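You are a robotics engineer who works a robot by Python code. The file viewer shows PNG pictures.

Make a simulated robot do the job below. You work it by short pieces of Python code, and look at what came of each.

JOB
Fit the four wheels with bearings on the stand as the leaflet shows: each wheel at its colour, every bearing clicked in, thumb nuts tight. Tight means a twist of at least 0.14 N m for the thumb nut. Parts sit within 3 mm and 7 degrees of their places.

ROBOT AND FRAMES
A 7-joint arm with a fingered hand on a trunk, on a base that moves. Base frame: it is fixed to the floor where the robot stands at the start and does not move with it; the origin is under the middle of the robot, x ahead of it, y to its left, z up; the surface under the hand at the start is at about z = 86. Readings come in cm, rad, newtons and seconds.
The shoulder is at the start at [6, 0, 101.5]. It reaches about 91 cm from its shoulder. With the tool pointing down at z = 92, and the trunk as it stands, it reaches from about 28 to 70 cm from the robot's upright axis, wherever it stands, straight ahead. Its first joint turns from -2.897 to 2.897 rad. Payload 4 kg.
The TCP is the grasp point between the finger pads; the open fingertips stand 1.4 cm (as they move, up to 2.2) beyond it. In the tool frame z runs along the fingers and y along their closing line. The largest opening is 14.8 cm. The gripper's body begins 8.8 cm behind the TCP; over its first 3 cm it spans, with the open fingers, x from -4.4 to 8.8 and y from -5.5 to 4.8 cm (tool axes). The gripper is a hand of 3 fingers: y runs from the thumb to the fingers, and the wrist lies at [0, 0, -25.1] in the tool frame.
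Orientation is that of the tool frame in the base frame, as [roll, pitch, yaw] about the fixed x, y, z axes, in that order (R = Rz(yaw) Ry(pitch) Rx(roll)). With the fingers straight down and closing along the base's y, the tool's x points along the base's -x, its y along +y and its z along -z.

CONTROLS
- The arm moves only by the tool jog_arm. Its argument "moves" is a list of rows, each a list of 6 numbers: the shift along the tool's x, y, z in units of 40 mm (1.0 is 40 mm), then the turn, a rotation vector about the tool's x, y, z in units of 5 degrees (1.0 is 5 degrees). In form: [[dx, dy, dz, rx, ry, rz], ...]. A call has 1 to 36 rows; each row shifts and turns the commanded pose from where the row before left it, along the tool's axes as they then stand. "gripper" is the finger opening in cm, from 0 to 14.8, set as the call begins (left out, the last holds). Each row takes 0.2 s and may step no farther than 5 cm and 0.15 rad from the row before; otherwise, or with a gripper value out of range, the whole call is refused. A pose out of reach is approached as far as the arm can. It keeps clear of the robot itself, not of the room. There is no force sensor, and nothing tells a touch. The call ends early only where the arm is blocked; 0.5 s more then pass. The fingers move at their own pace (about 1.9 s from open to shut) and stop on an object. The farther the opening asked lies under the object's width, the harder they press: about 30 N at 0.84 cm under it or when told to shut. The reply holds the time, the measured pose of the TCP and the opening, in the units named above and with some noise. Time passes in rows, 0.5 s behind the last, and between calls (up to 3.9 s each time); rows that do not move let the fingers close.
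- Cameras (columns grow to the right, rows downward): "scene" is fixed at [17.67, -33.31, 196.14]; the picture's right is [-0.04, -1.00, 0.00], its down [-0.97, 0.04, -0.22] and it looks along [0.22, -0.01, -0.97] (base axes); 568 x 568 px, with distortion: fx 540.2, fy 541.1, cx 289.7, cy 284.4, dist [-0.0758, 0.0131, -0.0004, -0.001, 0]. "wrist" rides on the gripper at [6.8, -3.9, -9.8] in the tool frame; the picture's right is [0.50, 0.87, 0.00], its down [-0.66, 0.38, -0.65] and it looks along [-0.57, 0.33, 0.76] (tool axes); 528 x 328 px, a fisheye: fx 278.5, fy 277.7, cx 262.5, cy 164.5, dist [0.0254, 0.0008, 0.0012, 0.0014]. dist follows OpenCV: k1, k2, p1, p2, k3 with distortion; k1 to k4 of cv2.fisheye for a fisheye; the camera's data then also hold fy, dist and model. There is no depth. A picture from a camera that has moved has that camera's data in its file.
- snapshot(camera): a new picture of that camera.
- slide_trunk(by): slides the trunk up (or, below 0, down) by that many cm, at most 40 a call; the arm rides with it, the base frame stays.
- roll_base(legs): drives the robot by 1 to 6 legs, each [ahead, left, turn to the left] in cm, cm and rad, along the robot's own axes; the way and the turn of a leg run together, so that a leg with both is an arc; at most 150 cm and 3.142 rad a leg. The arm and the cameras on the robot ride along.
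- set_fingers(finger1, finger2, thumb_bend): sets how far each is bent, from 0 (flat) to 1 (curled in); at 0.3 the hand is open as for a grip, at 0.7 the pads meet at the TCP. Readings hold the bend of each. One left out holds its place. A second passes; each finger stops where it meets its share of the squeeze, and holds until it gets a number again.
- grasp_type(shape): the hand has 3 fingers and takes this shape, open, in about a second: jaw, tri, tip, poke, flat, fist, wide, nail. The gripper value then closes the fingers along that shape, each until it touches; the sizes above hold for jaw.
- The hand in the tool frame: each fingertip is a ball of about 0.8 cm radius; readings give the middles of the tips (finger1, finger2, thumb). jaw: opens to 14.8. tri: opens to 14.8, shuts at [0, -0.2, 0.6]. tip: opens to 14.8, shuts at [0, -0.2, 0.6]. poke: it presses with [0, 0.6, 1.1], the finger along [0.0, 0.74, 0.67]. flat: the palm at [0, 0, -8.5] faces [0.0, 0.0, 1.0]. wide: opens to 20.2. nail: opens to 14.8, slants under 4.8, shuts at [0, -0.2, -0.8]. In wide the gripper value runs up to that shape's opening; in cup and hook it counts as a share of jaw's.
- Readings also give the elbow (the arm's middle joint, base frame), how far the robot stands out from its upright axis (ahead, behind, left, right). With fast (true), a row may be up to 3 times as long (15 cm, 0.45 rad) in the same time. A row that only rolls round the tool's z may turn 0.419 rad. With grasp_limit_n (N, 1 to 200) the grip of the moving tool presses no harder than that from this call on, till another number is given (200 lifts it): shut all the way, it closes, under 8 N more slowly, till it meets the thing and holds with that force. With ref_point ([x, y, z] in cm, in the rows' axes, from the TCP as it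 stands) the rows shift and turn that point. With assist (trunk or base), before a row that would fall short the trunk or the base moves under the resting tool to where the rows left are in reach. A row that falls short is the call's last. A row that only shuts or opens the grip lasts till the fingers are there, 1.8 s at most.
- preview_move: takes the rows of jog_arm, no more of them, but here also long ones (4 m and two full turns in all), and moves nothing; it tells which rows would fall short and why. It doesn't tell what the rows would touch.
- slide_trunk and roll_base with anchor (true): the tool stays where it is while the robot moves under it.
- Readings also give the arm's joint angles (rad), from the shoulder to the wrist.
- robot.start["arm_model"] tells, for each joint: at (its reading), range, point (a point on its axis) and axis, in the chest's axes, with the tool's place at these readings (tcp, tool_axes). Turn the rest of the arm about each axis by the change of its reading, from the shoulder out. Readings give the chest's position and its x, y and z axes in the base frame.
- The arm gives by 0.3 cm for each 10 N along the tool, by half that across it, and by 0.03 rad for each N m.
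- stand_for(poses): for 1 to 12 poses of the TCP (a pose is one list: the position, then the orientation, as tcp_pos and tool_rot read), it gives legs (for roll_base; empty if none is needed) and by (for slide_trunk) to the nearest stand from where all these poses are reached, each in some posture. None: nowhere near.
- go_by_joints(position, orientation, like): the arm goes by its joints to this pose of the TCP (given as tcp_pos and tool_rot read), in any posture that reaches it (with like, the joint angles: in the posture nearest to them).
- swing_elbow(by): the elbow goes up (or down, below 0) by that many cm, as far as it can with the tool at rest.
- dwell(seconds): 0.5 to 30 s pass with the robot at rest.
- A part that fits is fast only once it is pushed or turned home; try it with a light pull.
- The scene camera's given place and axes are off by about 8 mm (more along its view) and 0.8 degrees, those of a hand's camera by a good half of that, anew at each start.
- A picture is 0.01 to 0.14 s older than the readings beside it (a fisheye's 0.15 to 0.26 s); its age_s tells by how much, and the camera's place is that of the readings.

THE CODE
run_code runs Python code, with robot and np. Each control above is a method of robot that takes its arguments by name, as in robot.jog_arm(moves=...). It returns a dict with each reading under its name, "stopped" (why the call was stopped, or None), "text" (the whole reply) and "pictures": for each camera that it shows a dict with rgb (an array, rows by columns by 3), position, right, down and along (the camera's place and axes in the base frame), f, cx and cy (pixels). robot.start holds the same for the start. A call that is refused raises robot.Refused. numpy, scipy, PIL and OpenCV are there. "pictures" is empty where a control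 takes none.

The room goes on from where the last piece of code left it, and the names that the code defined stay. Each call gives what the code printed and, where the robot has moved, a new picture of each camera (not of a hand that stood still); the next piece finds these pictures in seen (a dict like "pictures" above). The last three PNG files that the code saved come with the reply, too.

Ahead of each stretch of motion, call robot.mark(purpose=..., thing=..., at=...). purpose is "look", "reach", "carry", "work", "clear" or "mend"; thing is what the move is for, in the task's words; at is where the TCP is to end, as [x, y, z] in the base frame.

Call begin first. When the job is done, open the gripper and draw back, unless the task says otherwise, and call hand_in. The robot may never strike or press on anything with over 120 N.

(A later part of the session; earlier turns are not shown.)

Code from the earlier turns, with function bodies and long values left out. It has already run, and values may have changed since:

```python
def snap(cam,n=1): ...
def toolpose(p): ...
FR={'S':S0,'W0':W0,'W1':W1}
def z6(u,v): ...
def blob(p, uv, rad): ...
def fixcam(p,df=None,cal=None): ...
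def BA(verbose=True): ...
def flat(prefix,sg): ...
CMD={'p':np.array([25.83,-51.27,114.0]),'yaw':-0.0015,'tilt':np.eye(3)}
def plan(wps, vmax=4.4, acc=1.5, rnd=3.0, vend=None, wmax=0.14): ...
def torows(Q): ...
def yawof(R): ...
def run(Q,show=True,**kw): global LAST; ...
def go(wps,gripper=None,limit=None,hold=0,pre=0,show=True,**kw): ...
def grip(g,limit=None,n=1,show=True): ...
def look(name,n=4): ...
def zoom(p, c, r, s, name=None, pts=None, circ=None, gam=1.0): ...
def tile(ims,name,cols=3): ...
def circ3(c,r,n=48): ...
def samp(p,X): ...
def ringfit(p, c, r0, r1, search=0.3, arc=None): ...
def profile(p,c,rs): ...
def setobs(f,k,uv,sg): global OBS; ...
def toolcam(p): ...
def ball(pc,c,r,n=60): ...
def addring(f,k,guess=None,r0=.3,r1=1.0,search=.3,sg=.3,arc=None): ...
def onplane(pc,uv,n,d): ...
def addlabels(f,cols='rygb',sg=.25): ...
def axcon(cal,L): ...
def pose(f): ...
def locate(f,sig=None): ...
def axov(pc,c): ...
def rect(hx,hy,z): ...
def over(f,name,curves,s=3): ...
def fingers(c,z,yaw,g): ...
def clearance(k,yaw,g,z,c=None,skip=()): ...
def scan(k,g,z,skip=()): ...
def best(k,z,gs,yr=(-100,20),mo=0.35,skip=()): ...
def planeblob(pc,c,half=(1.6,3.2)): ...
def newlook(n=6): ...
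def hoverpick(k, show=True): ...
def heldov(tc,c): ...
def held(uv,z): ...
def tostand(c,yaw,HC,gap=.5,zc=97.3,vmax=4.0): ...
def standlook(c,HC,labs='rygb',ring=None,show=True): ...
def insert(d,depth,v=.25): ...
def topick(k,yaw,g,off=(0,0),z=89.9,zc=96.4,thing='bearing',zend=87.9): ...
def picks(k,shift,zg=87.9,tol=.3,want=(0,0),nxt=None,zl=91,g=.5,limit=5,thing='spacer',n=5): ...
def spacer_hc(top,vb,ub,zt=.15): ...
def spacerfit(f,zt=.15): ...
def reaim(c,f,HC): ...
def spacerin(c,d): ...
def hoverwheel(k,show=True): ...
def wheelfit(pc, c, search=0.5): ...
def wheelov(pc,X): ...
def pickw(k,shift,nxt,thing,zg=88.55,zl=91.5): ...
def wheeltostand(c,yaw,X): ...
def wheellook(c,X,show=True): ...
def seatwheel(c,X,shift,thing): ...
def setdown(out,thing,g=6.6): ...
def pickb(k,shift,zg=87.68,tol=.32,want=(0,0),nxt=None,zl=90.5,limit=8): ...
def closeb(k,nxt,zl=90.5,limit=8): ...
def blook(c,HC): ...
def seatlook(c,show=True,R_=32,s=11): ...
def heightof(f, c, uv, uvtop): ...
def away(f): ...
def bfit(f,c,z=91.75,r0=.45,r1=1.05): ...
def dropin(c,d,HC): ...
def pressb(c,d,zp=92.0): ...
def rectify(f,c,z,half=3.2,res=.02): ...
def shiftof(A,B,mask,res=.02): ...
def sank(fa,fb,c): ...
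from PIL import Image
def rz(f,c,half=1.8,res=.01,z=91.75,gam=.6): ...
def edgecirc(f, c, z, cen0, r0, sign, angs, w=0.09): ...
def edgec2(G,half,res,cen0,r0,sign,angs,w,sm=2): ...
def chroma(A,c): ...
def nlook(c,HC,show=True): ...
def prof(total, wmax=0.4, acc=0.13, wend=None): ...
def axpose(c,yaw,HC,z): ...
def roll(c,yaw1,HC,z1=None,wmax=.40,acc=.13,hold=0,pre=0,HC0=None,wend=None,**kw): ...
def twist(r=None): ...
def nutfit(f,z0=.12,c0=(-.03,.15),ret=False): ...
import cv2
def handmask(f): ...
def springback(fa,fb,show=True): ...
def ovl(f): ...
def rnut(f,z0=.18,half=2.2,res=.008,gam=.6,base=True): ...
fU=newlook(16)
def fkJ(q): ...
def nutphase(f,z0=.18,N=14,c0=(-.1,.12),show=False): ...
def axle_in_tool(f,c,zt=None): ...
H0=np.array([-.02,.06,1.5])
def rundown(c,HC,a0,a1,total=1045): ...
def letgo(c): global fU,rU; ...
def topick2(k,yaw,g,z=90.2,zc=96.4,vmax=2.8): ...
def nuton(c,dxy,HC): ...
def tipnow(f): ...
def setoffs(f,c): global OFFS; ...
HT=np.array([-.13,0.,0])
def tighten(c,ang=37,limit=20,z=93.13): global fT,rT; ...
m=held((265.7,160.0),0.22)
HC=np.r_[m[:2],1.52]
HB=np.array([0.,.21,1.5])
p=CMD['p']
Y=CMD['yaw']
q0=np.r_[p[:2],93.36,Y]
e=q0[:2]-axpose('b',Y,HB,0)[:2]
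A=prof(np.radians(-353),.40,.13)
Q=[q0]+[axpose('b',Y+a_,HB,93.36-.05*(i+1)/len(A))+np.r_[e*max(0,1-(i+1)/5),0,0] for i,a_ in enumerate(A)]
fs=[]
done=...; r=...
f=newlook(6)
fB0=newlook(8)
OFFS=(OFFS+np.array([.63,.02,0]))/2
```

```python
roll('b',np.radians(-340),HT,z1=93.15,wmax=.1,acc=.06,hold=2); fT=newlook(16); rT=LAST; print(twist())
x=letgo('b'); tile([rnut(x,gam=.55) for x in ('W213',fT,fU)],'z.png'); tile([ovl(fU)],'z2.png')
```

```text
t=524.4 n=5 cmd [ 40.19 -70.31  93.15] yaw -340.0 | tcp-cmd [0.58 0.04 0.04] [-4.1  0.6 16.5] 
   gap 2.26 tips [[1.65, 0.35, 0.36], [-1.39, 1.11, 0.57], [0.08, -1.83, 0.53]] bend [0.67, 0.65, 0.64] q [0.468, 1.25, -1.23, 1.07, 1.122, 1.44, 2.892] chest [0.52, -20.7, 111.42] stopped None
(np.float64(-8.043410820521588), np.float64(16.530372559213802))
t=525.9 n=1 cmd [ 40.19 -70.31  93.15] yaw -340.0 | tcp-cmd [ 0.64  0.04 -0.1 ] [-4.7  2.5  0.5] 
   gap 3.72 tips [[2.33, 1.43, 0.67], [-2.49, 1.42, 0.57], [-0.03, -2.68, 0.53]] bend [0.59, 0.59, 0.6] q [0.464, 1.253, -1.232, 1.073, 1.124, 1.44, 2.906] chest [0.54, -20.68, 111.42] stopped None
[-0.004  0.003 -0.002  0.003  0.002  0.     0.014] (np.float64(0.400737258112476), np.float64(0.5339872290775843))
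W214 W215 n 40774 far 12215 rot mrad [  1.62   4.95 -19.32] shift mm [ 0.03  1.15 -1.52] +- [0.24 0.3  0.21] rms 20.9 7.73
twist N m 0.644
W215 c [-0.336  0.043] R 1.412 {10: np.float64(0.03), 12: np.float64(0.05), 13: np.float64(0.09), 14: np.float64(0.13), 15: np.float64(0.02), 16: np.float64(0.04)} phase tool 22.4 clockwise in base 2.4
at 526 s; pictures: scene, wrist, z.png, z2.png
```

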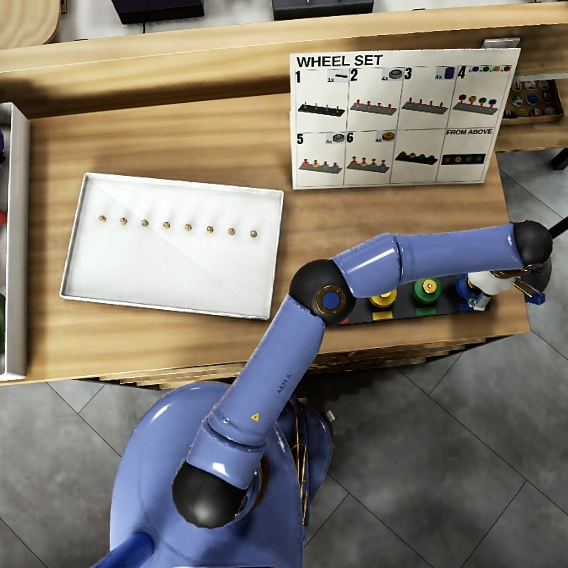

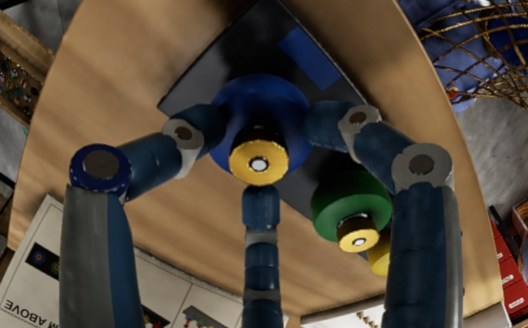

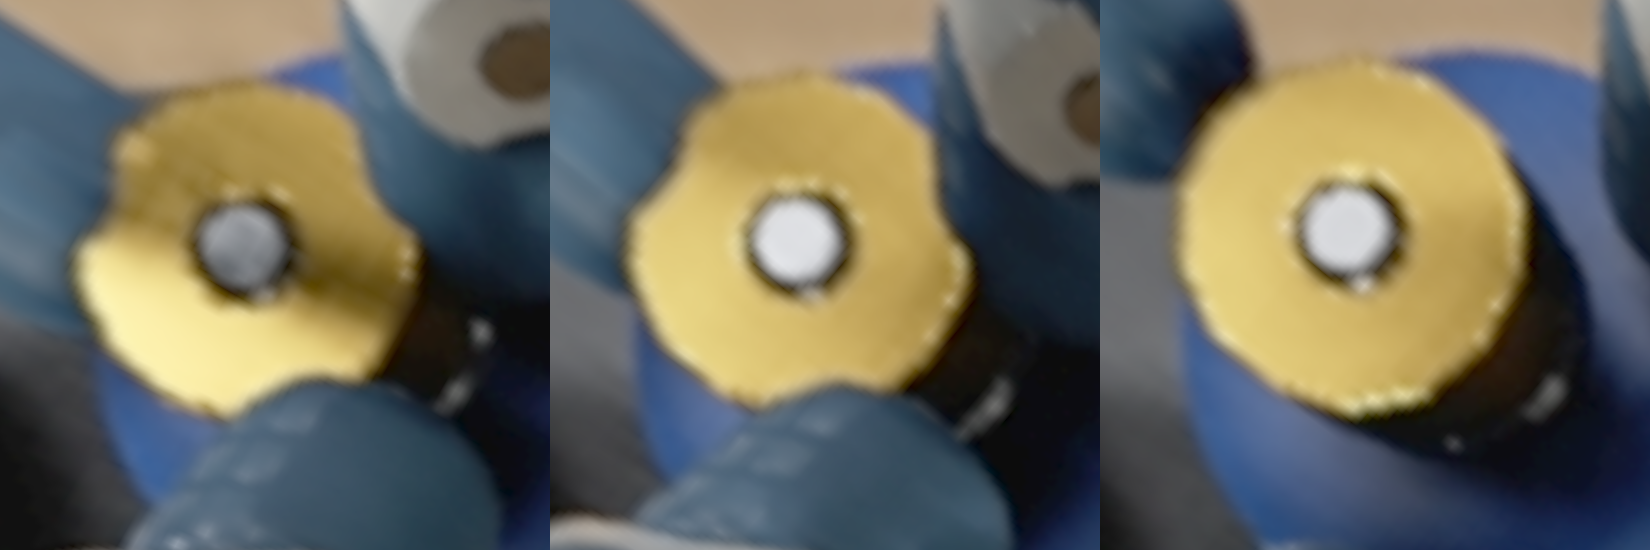

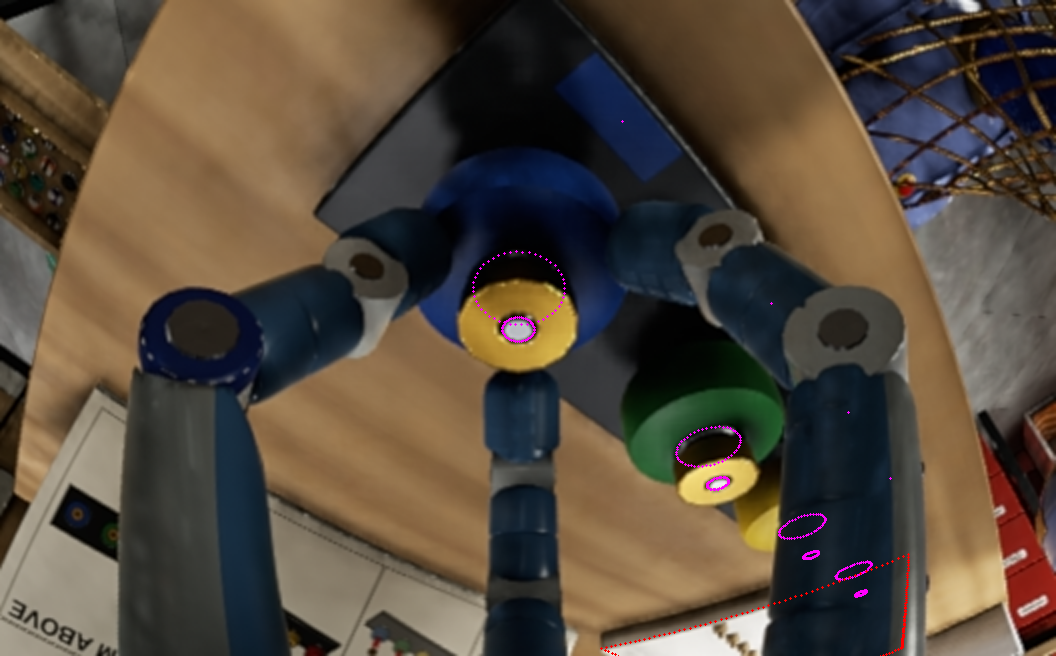

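```python
EV=[('red2','W166','W167',[.74,-1.6,-5.42],[.09,.13,-1.32]),('red3','W168','W169',[.71,.45,-7.43],[-2.42,-1.39,-.3]),('yel1','W179','W180',[2.33,.52,-5.23],[.72,.64,-.38]),('yel2','W181','W182',[.89,.66,-26.45],[-3.85,-.51,-2.45]),('grn1','W194','W195',[-.25,-9.15,-8.88],[-2.03,2.26,-3.52]),('grn3','W198','W199',[1.98,3.48,-9.26],[.19,1.35,-1.36]),('red4','W201','W202',[-1.72,4.77,-8.15],[-2.17,2.1,-1.44]),('blu','W214','W215',[1.62,4.95,-19.32],[.03,1.15,-1.52])]
for n,fa,fb,ro,sh in EV:
    qa,qb=np.array(FR[fa]['read']['joint angles']),np.array(FR[fb]['read']['joint angles']); dq=(qb-qa)*1000; _,J=fkJ(qb)
    dx=np.r_[sh,ro]; sx=np.r_[[.35]*3,[.8]*3]
    A=np.vstack([J/sx[:,None],np.eye(7)/2.3]); b=np.r_[dx/sx,dq/2.3]; x=np.linalg.lstsq(A,b,rcond=None)[0]; sd=np.sqrt(np.diag(np.linalg.inv(A.T@A)))
    # pictures only, other joints as little as possible
    A2=np.vstack([J/sx[:,None],np.eye(7)[:6]/5]); x2=np.linalg.lstsq(A2,np.r_[dx/sx,np.zeros(6)],rcond=None)[0]
    print(n,'read',dq.round(),'fused',x.round(1),'+-',sd[6].round(1),'chi2',round(np.sum((A@x-b)**2),1),'| pictures only q7',x2[6].round(1),'| J dq',(J@dq).round(1))
```

```text
red2 read [ 3.  2.  2.  2.  5. -1.  2.] fused [ 2.2  1.9  2.5  1.3  5.2 -2.1  1.2] +- 1.4 chi2 0.8 | pictures only q7 1.7 | J dq [-0.6  0.  -1.3  1.9 -0.5 -7.7]
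red3 read [ 4.  0.  0.  4.  0. -2. -2.] fused [ 4.7 -0.9 -0.8  4.1  0.7 -1.4 -1. ] +- 1.4 chi2 0.8 | pictures only q7 -0.9 | J dq [-2.4 -1.2 -0.7  0.1  1.9 -4.6]
yel1 read [ 0.  0.  0. -2.  0.  4.  7.] fused [-0.   1.3  0.5 -2.2  0.3  2.9  7.3] +- 1.2 chi2 0.7 | pictures only q7 7.6 | J dq [ 0.7  0.8  0.2  3.3 -0.5 -5.2]
yel2 read [ 1.  0.  4. 10.  6. -4.  0.] fused [ 3.   2.4  1.4 12.5  5.4 -4.1 10.1] +- 1.2 chi2 29.9 | pictures only q7 14.6 | J dq [-2.   0.7 -2.5  2.9 -3.4 -9.9]
grn1 read [-4.  0.  5. 17.  8. -7. -1.] fused [ -4.4  -1.7   4.   19.7  10.  -10.8  -4.4] +- 1.2 chi2 15.8 | pictures only q7 -5.9 | J dq [-1.3  2.7 -4.   4.7 -5.2 -9.9]
grn3 read [-2.  3.  0.  0.  0.  2. 12.] fused [-2.4  3.3 -0.1  0.2 -0.2  1.6 11.6] +- 1.2 chi2 0.2 | pictures only q7 11.7 | J dq [  0.3   1.3  -1.2   2.5   2.9 -10. ]
red4 read [-7.  2. -2.  5.  0. -3.  8.] fused [-7.4  2.1 -2.2  7.9  0.1 -3.3  8.5] +- 1.4 chi2 2.5 | pictures only q7 9.4 | J dq [-0.9  1.5 -0.9 -2.4  3.6 -5.8]
blu read [-4.  3. -2.  3.  2.  0. 14.] fused [-4.   3.8 -3.2  3.5  1.   0.9 18.6] +- 1.2 chi2 6.9 | pictures only q7 21.8 | J dq [  0.5   1.3  -1.5   1.1   2.  -13.6]
at 526 s; pictures: none, as the robot has not moved
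```

```python
p=CMD['p']; Y=CMD['yaw']; robot.mark(purpose='clear',thing='thumb nut',at=[29,-64,108])
W_=[(p[0],p[1],99,Y+.1),(28.5,-64,108,np.radians(-315))]
print(robot.preview_move(moves=torows(plan(W_,vmax=3.0,acc=.9,rnd=2.5)))['text'].split('\n')[0])
go(W_,gripper=8,vmax=3.0,acc=.9,rnd=2.5,hold=1)
f=newlook(12); s=snap('scene',8)
Image.fromarray(cv2.resize(FR[f]['rgb'],None,fx=2.5,fy=2.5,interpolation=cv2.INTER_CUBIC)).save('z.png')
Image.fromarray(cv2.resize(s['rgb'][240:350,295:515],None,fx=6,fy=6,interpolation=cv2.INTER_CUBIC)).save('z2.png')
```

```text
every row is in reach
t=528.1 n=11 cmd [ 28.5 -64.  108. ] yaw -315.0 | tcp-cmd [ 0.54  0.17 -0.02] [-3.2 -3.3  2.2] 
   gap 7.95 tips [[4.12, 2.39, 0.53], [-4.07, 2.44, 0.58], [0.01, -4.78, 0.59]] bend [0.48, 0.49, 0.48] q [0.272, 0.867, -1.431, 1.51, 0.862, 1.501, 2.218] chest [0.58, -20.87, 111.38] stopped None
at 528 s; pictures: scene, wrist, z.png, z2.png
```

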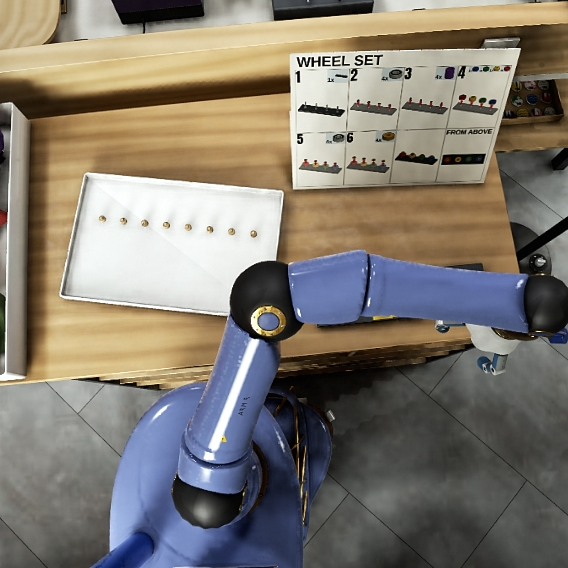

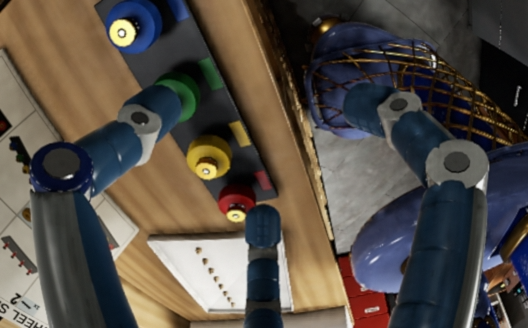

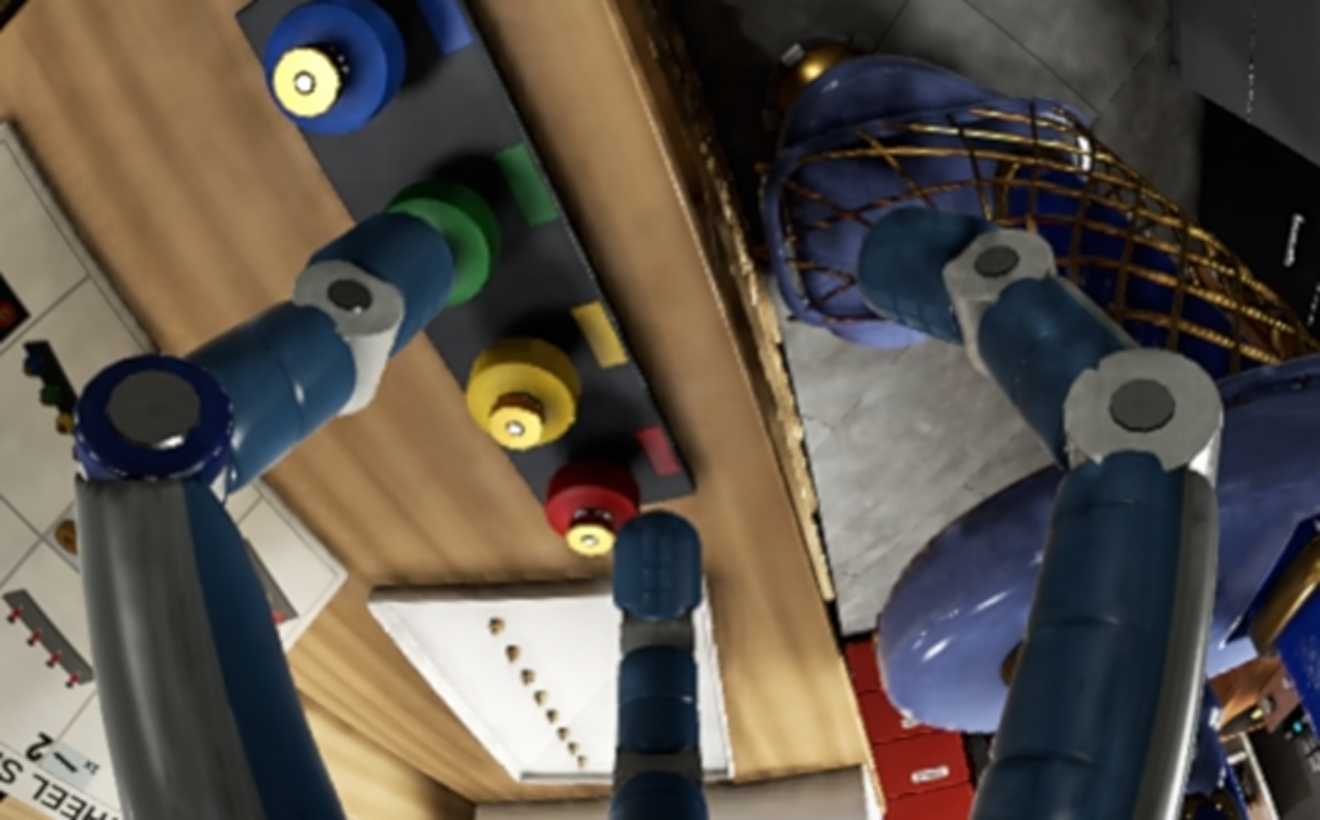

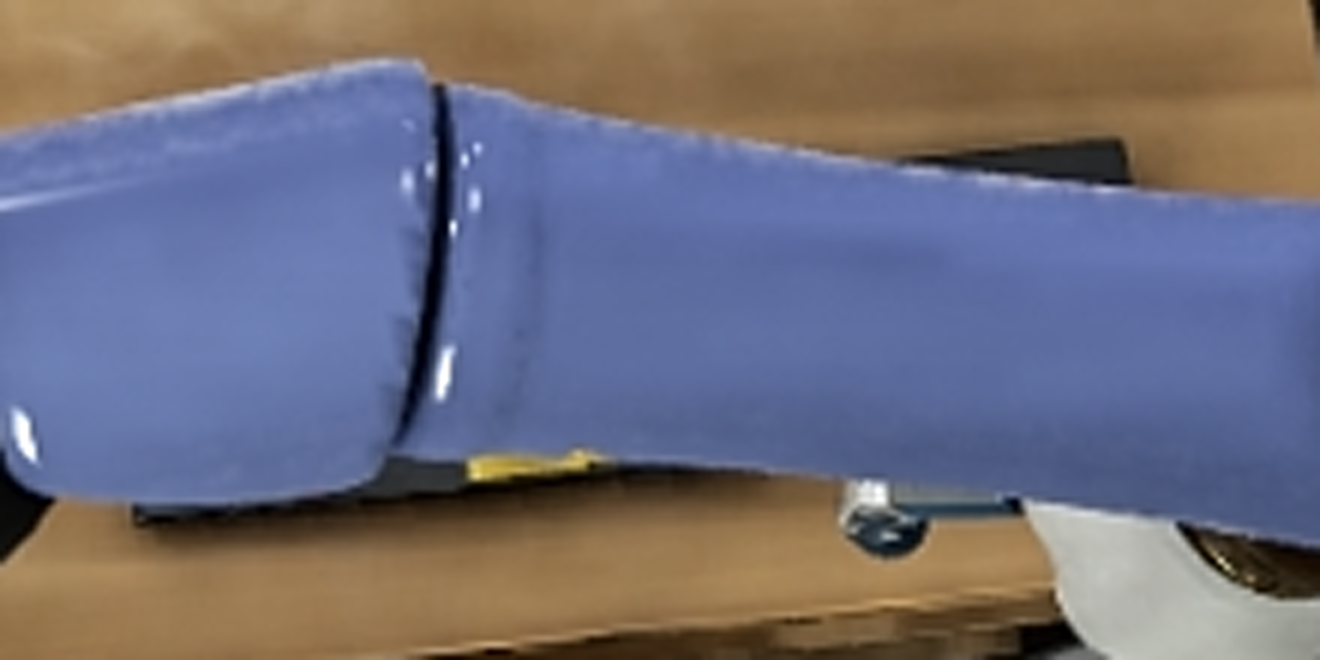

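```python
s0=robot.start['pictures']['scene']['rgb']; s1=s['rgb']
Image.fromarray(np.hstack([s0,s1,(np.clip(np.abs(s0.astype(int)-s1.astype(int))*3,0,255)).astype(np.uint8)])).save('z.png')
for x in ('W169','W202','W182','W199','W215'): nutfit(x,.15)
```

```text
W169 nut centre [-0.256  0.194] R 1.425 phase(tool) 24.7 conf 1.002 tip out 0.225
W202 nut centre [-0.441  0.24 ] R 1.417 phase(tool) 9.1 conf 1.012 tip out 0.078
W182 nut centre [-0.119  0.276] R 1.391 phase(tool) 17.7 conf 1.029 tip out 0.062
W199 nut centre [-0.198  0.149] R 1.397 phase(tool) 13.2 conf 1.004 tip out 0.068
W215 nut centre [-0.335  0.045] R 1.407 phase(tool) 12.8 conf 1.015 tip out 0.07
at 528 s; pictures: z.png
```

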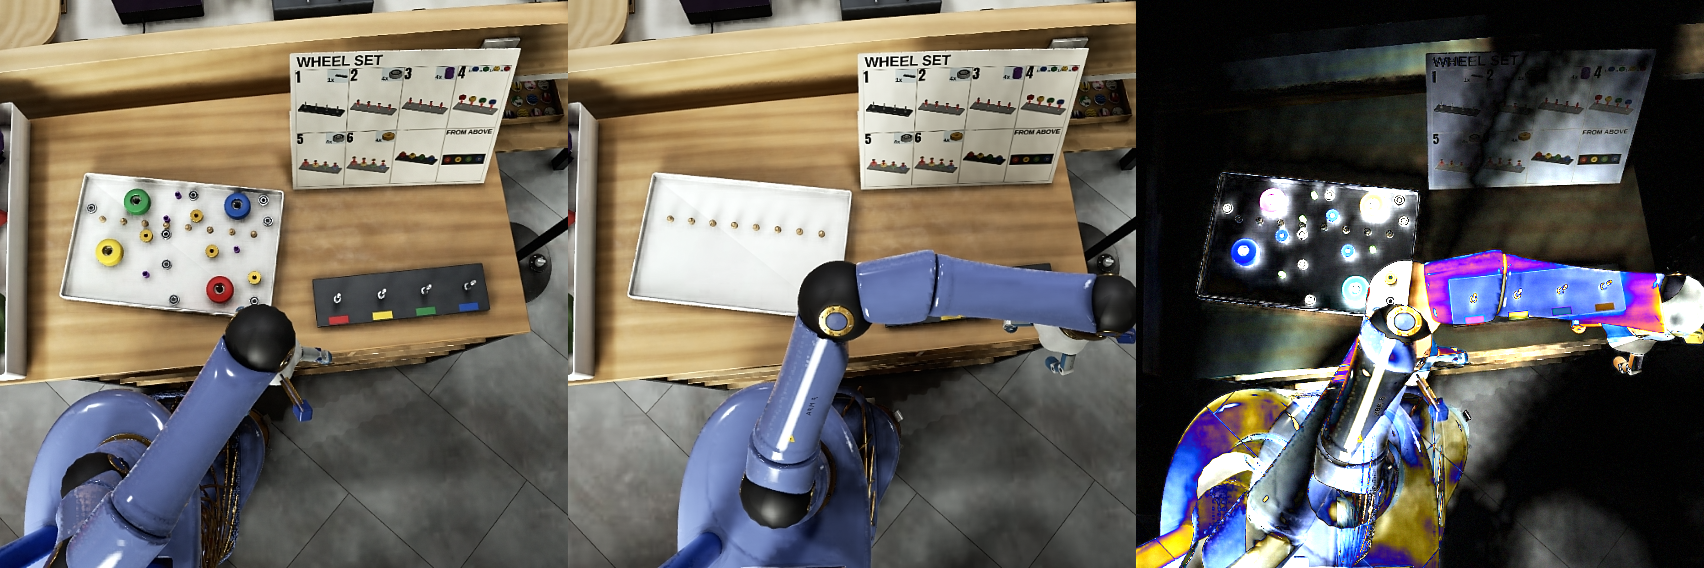

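Request:
hand_in()

```text
Handed in.
```

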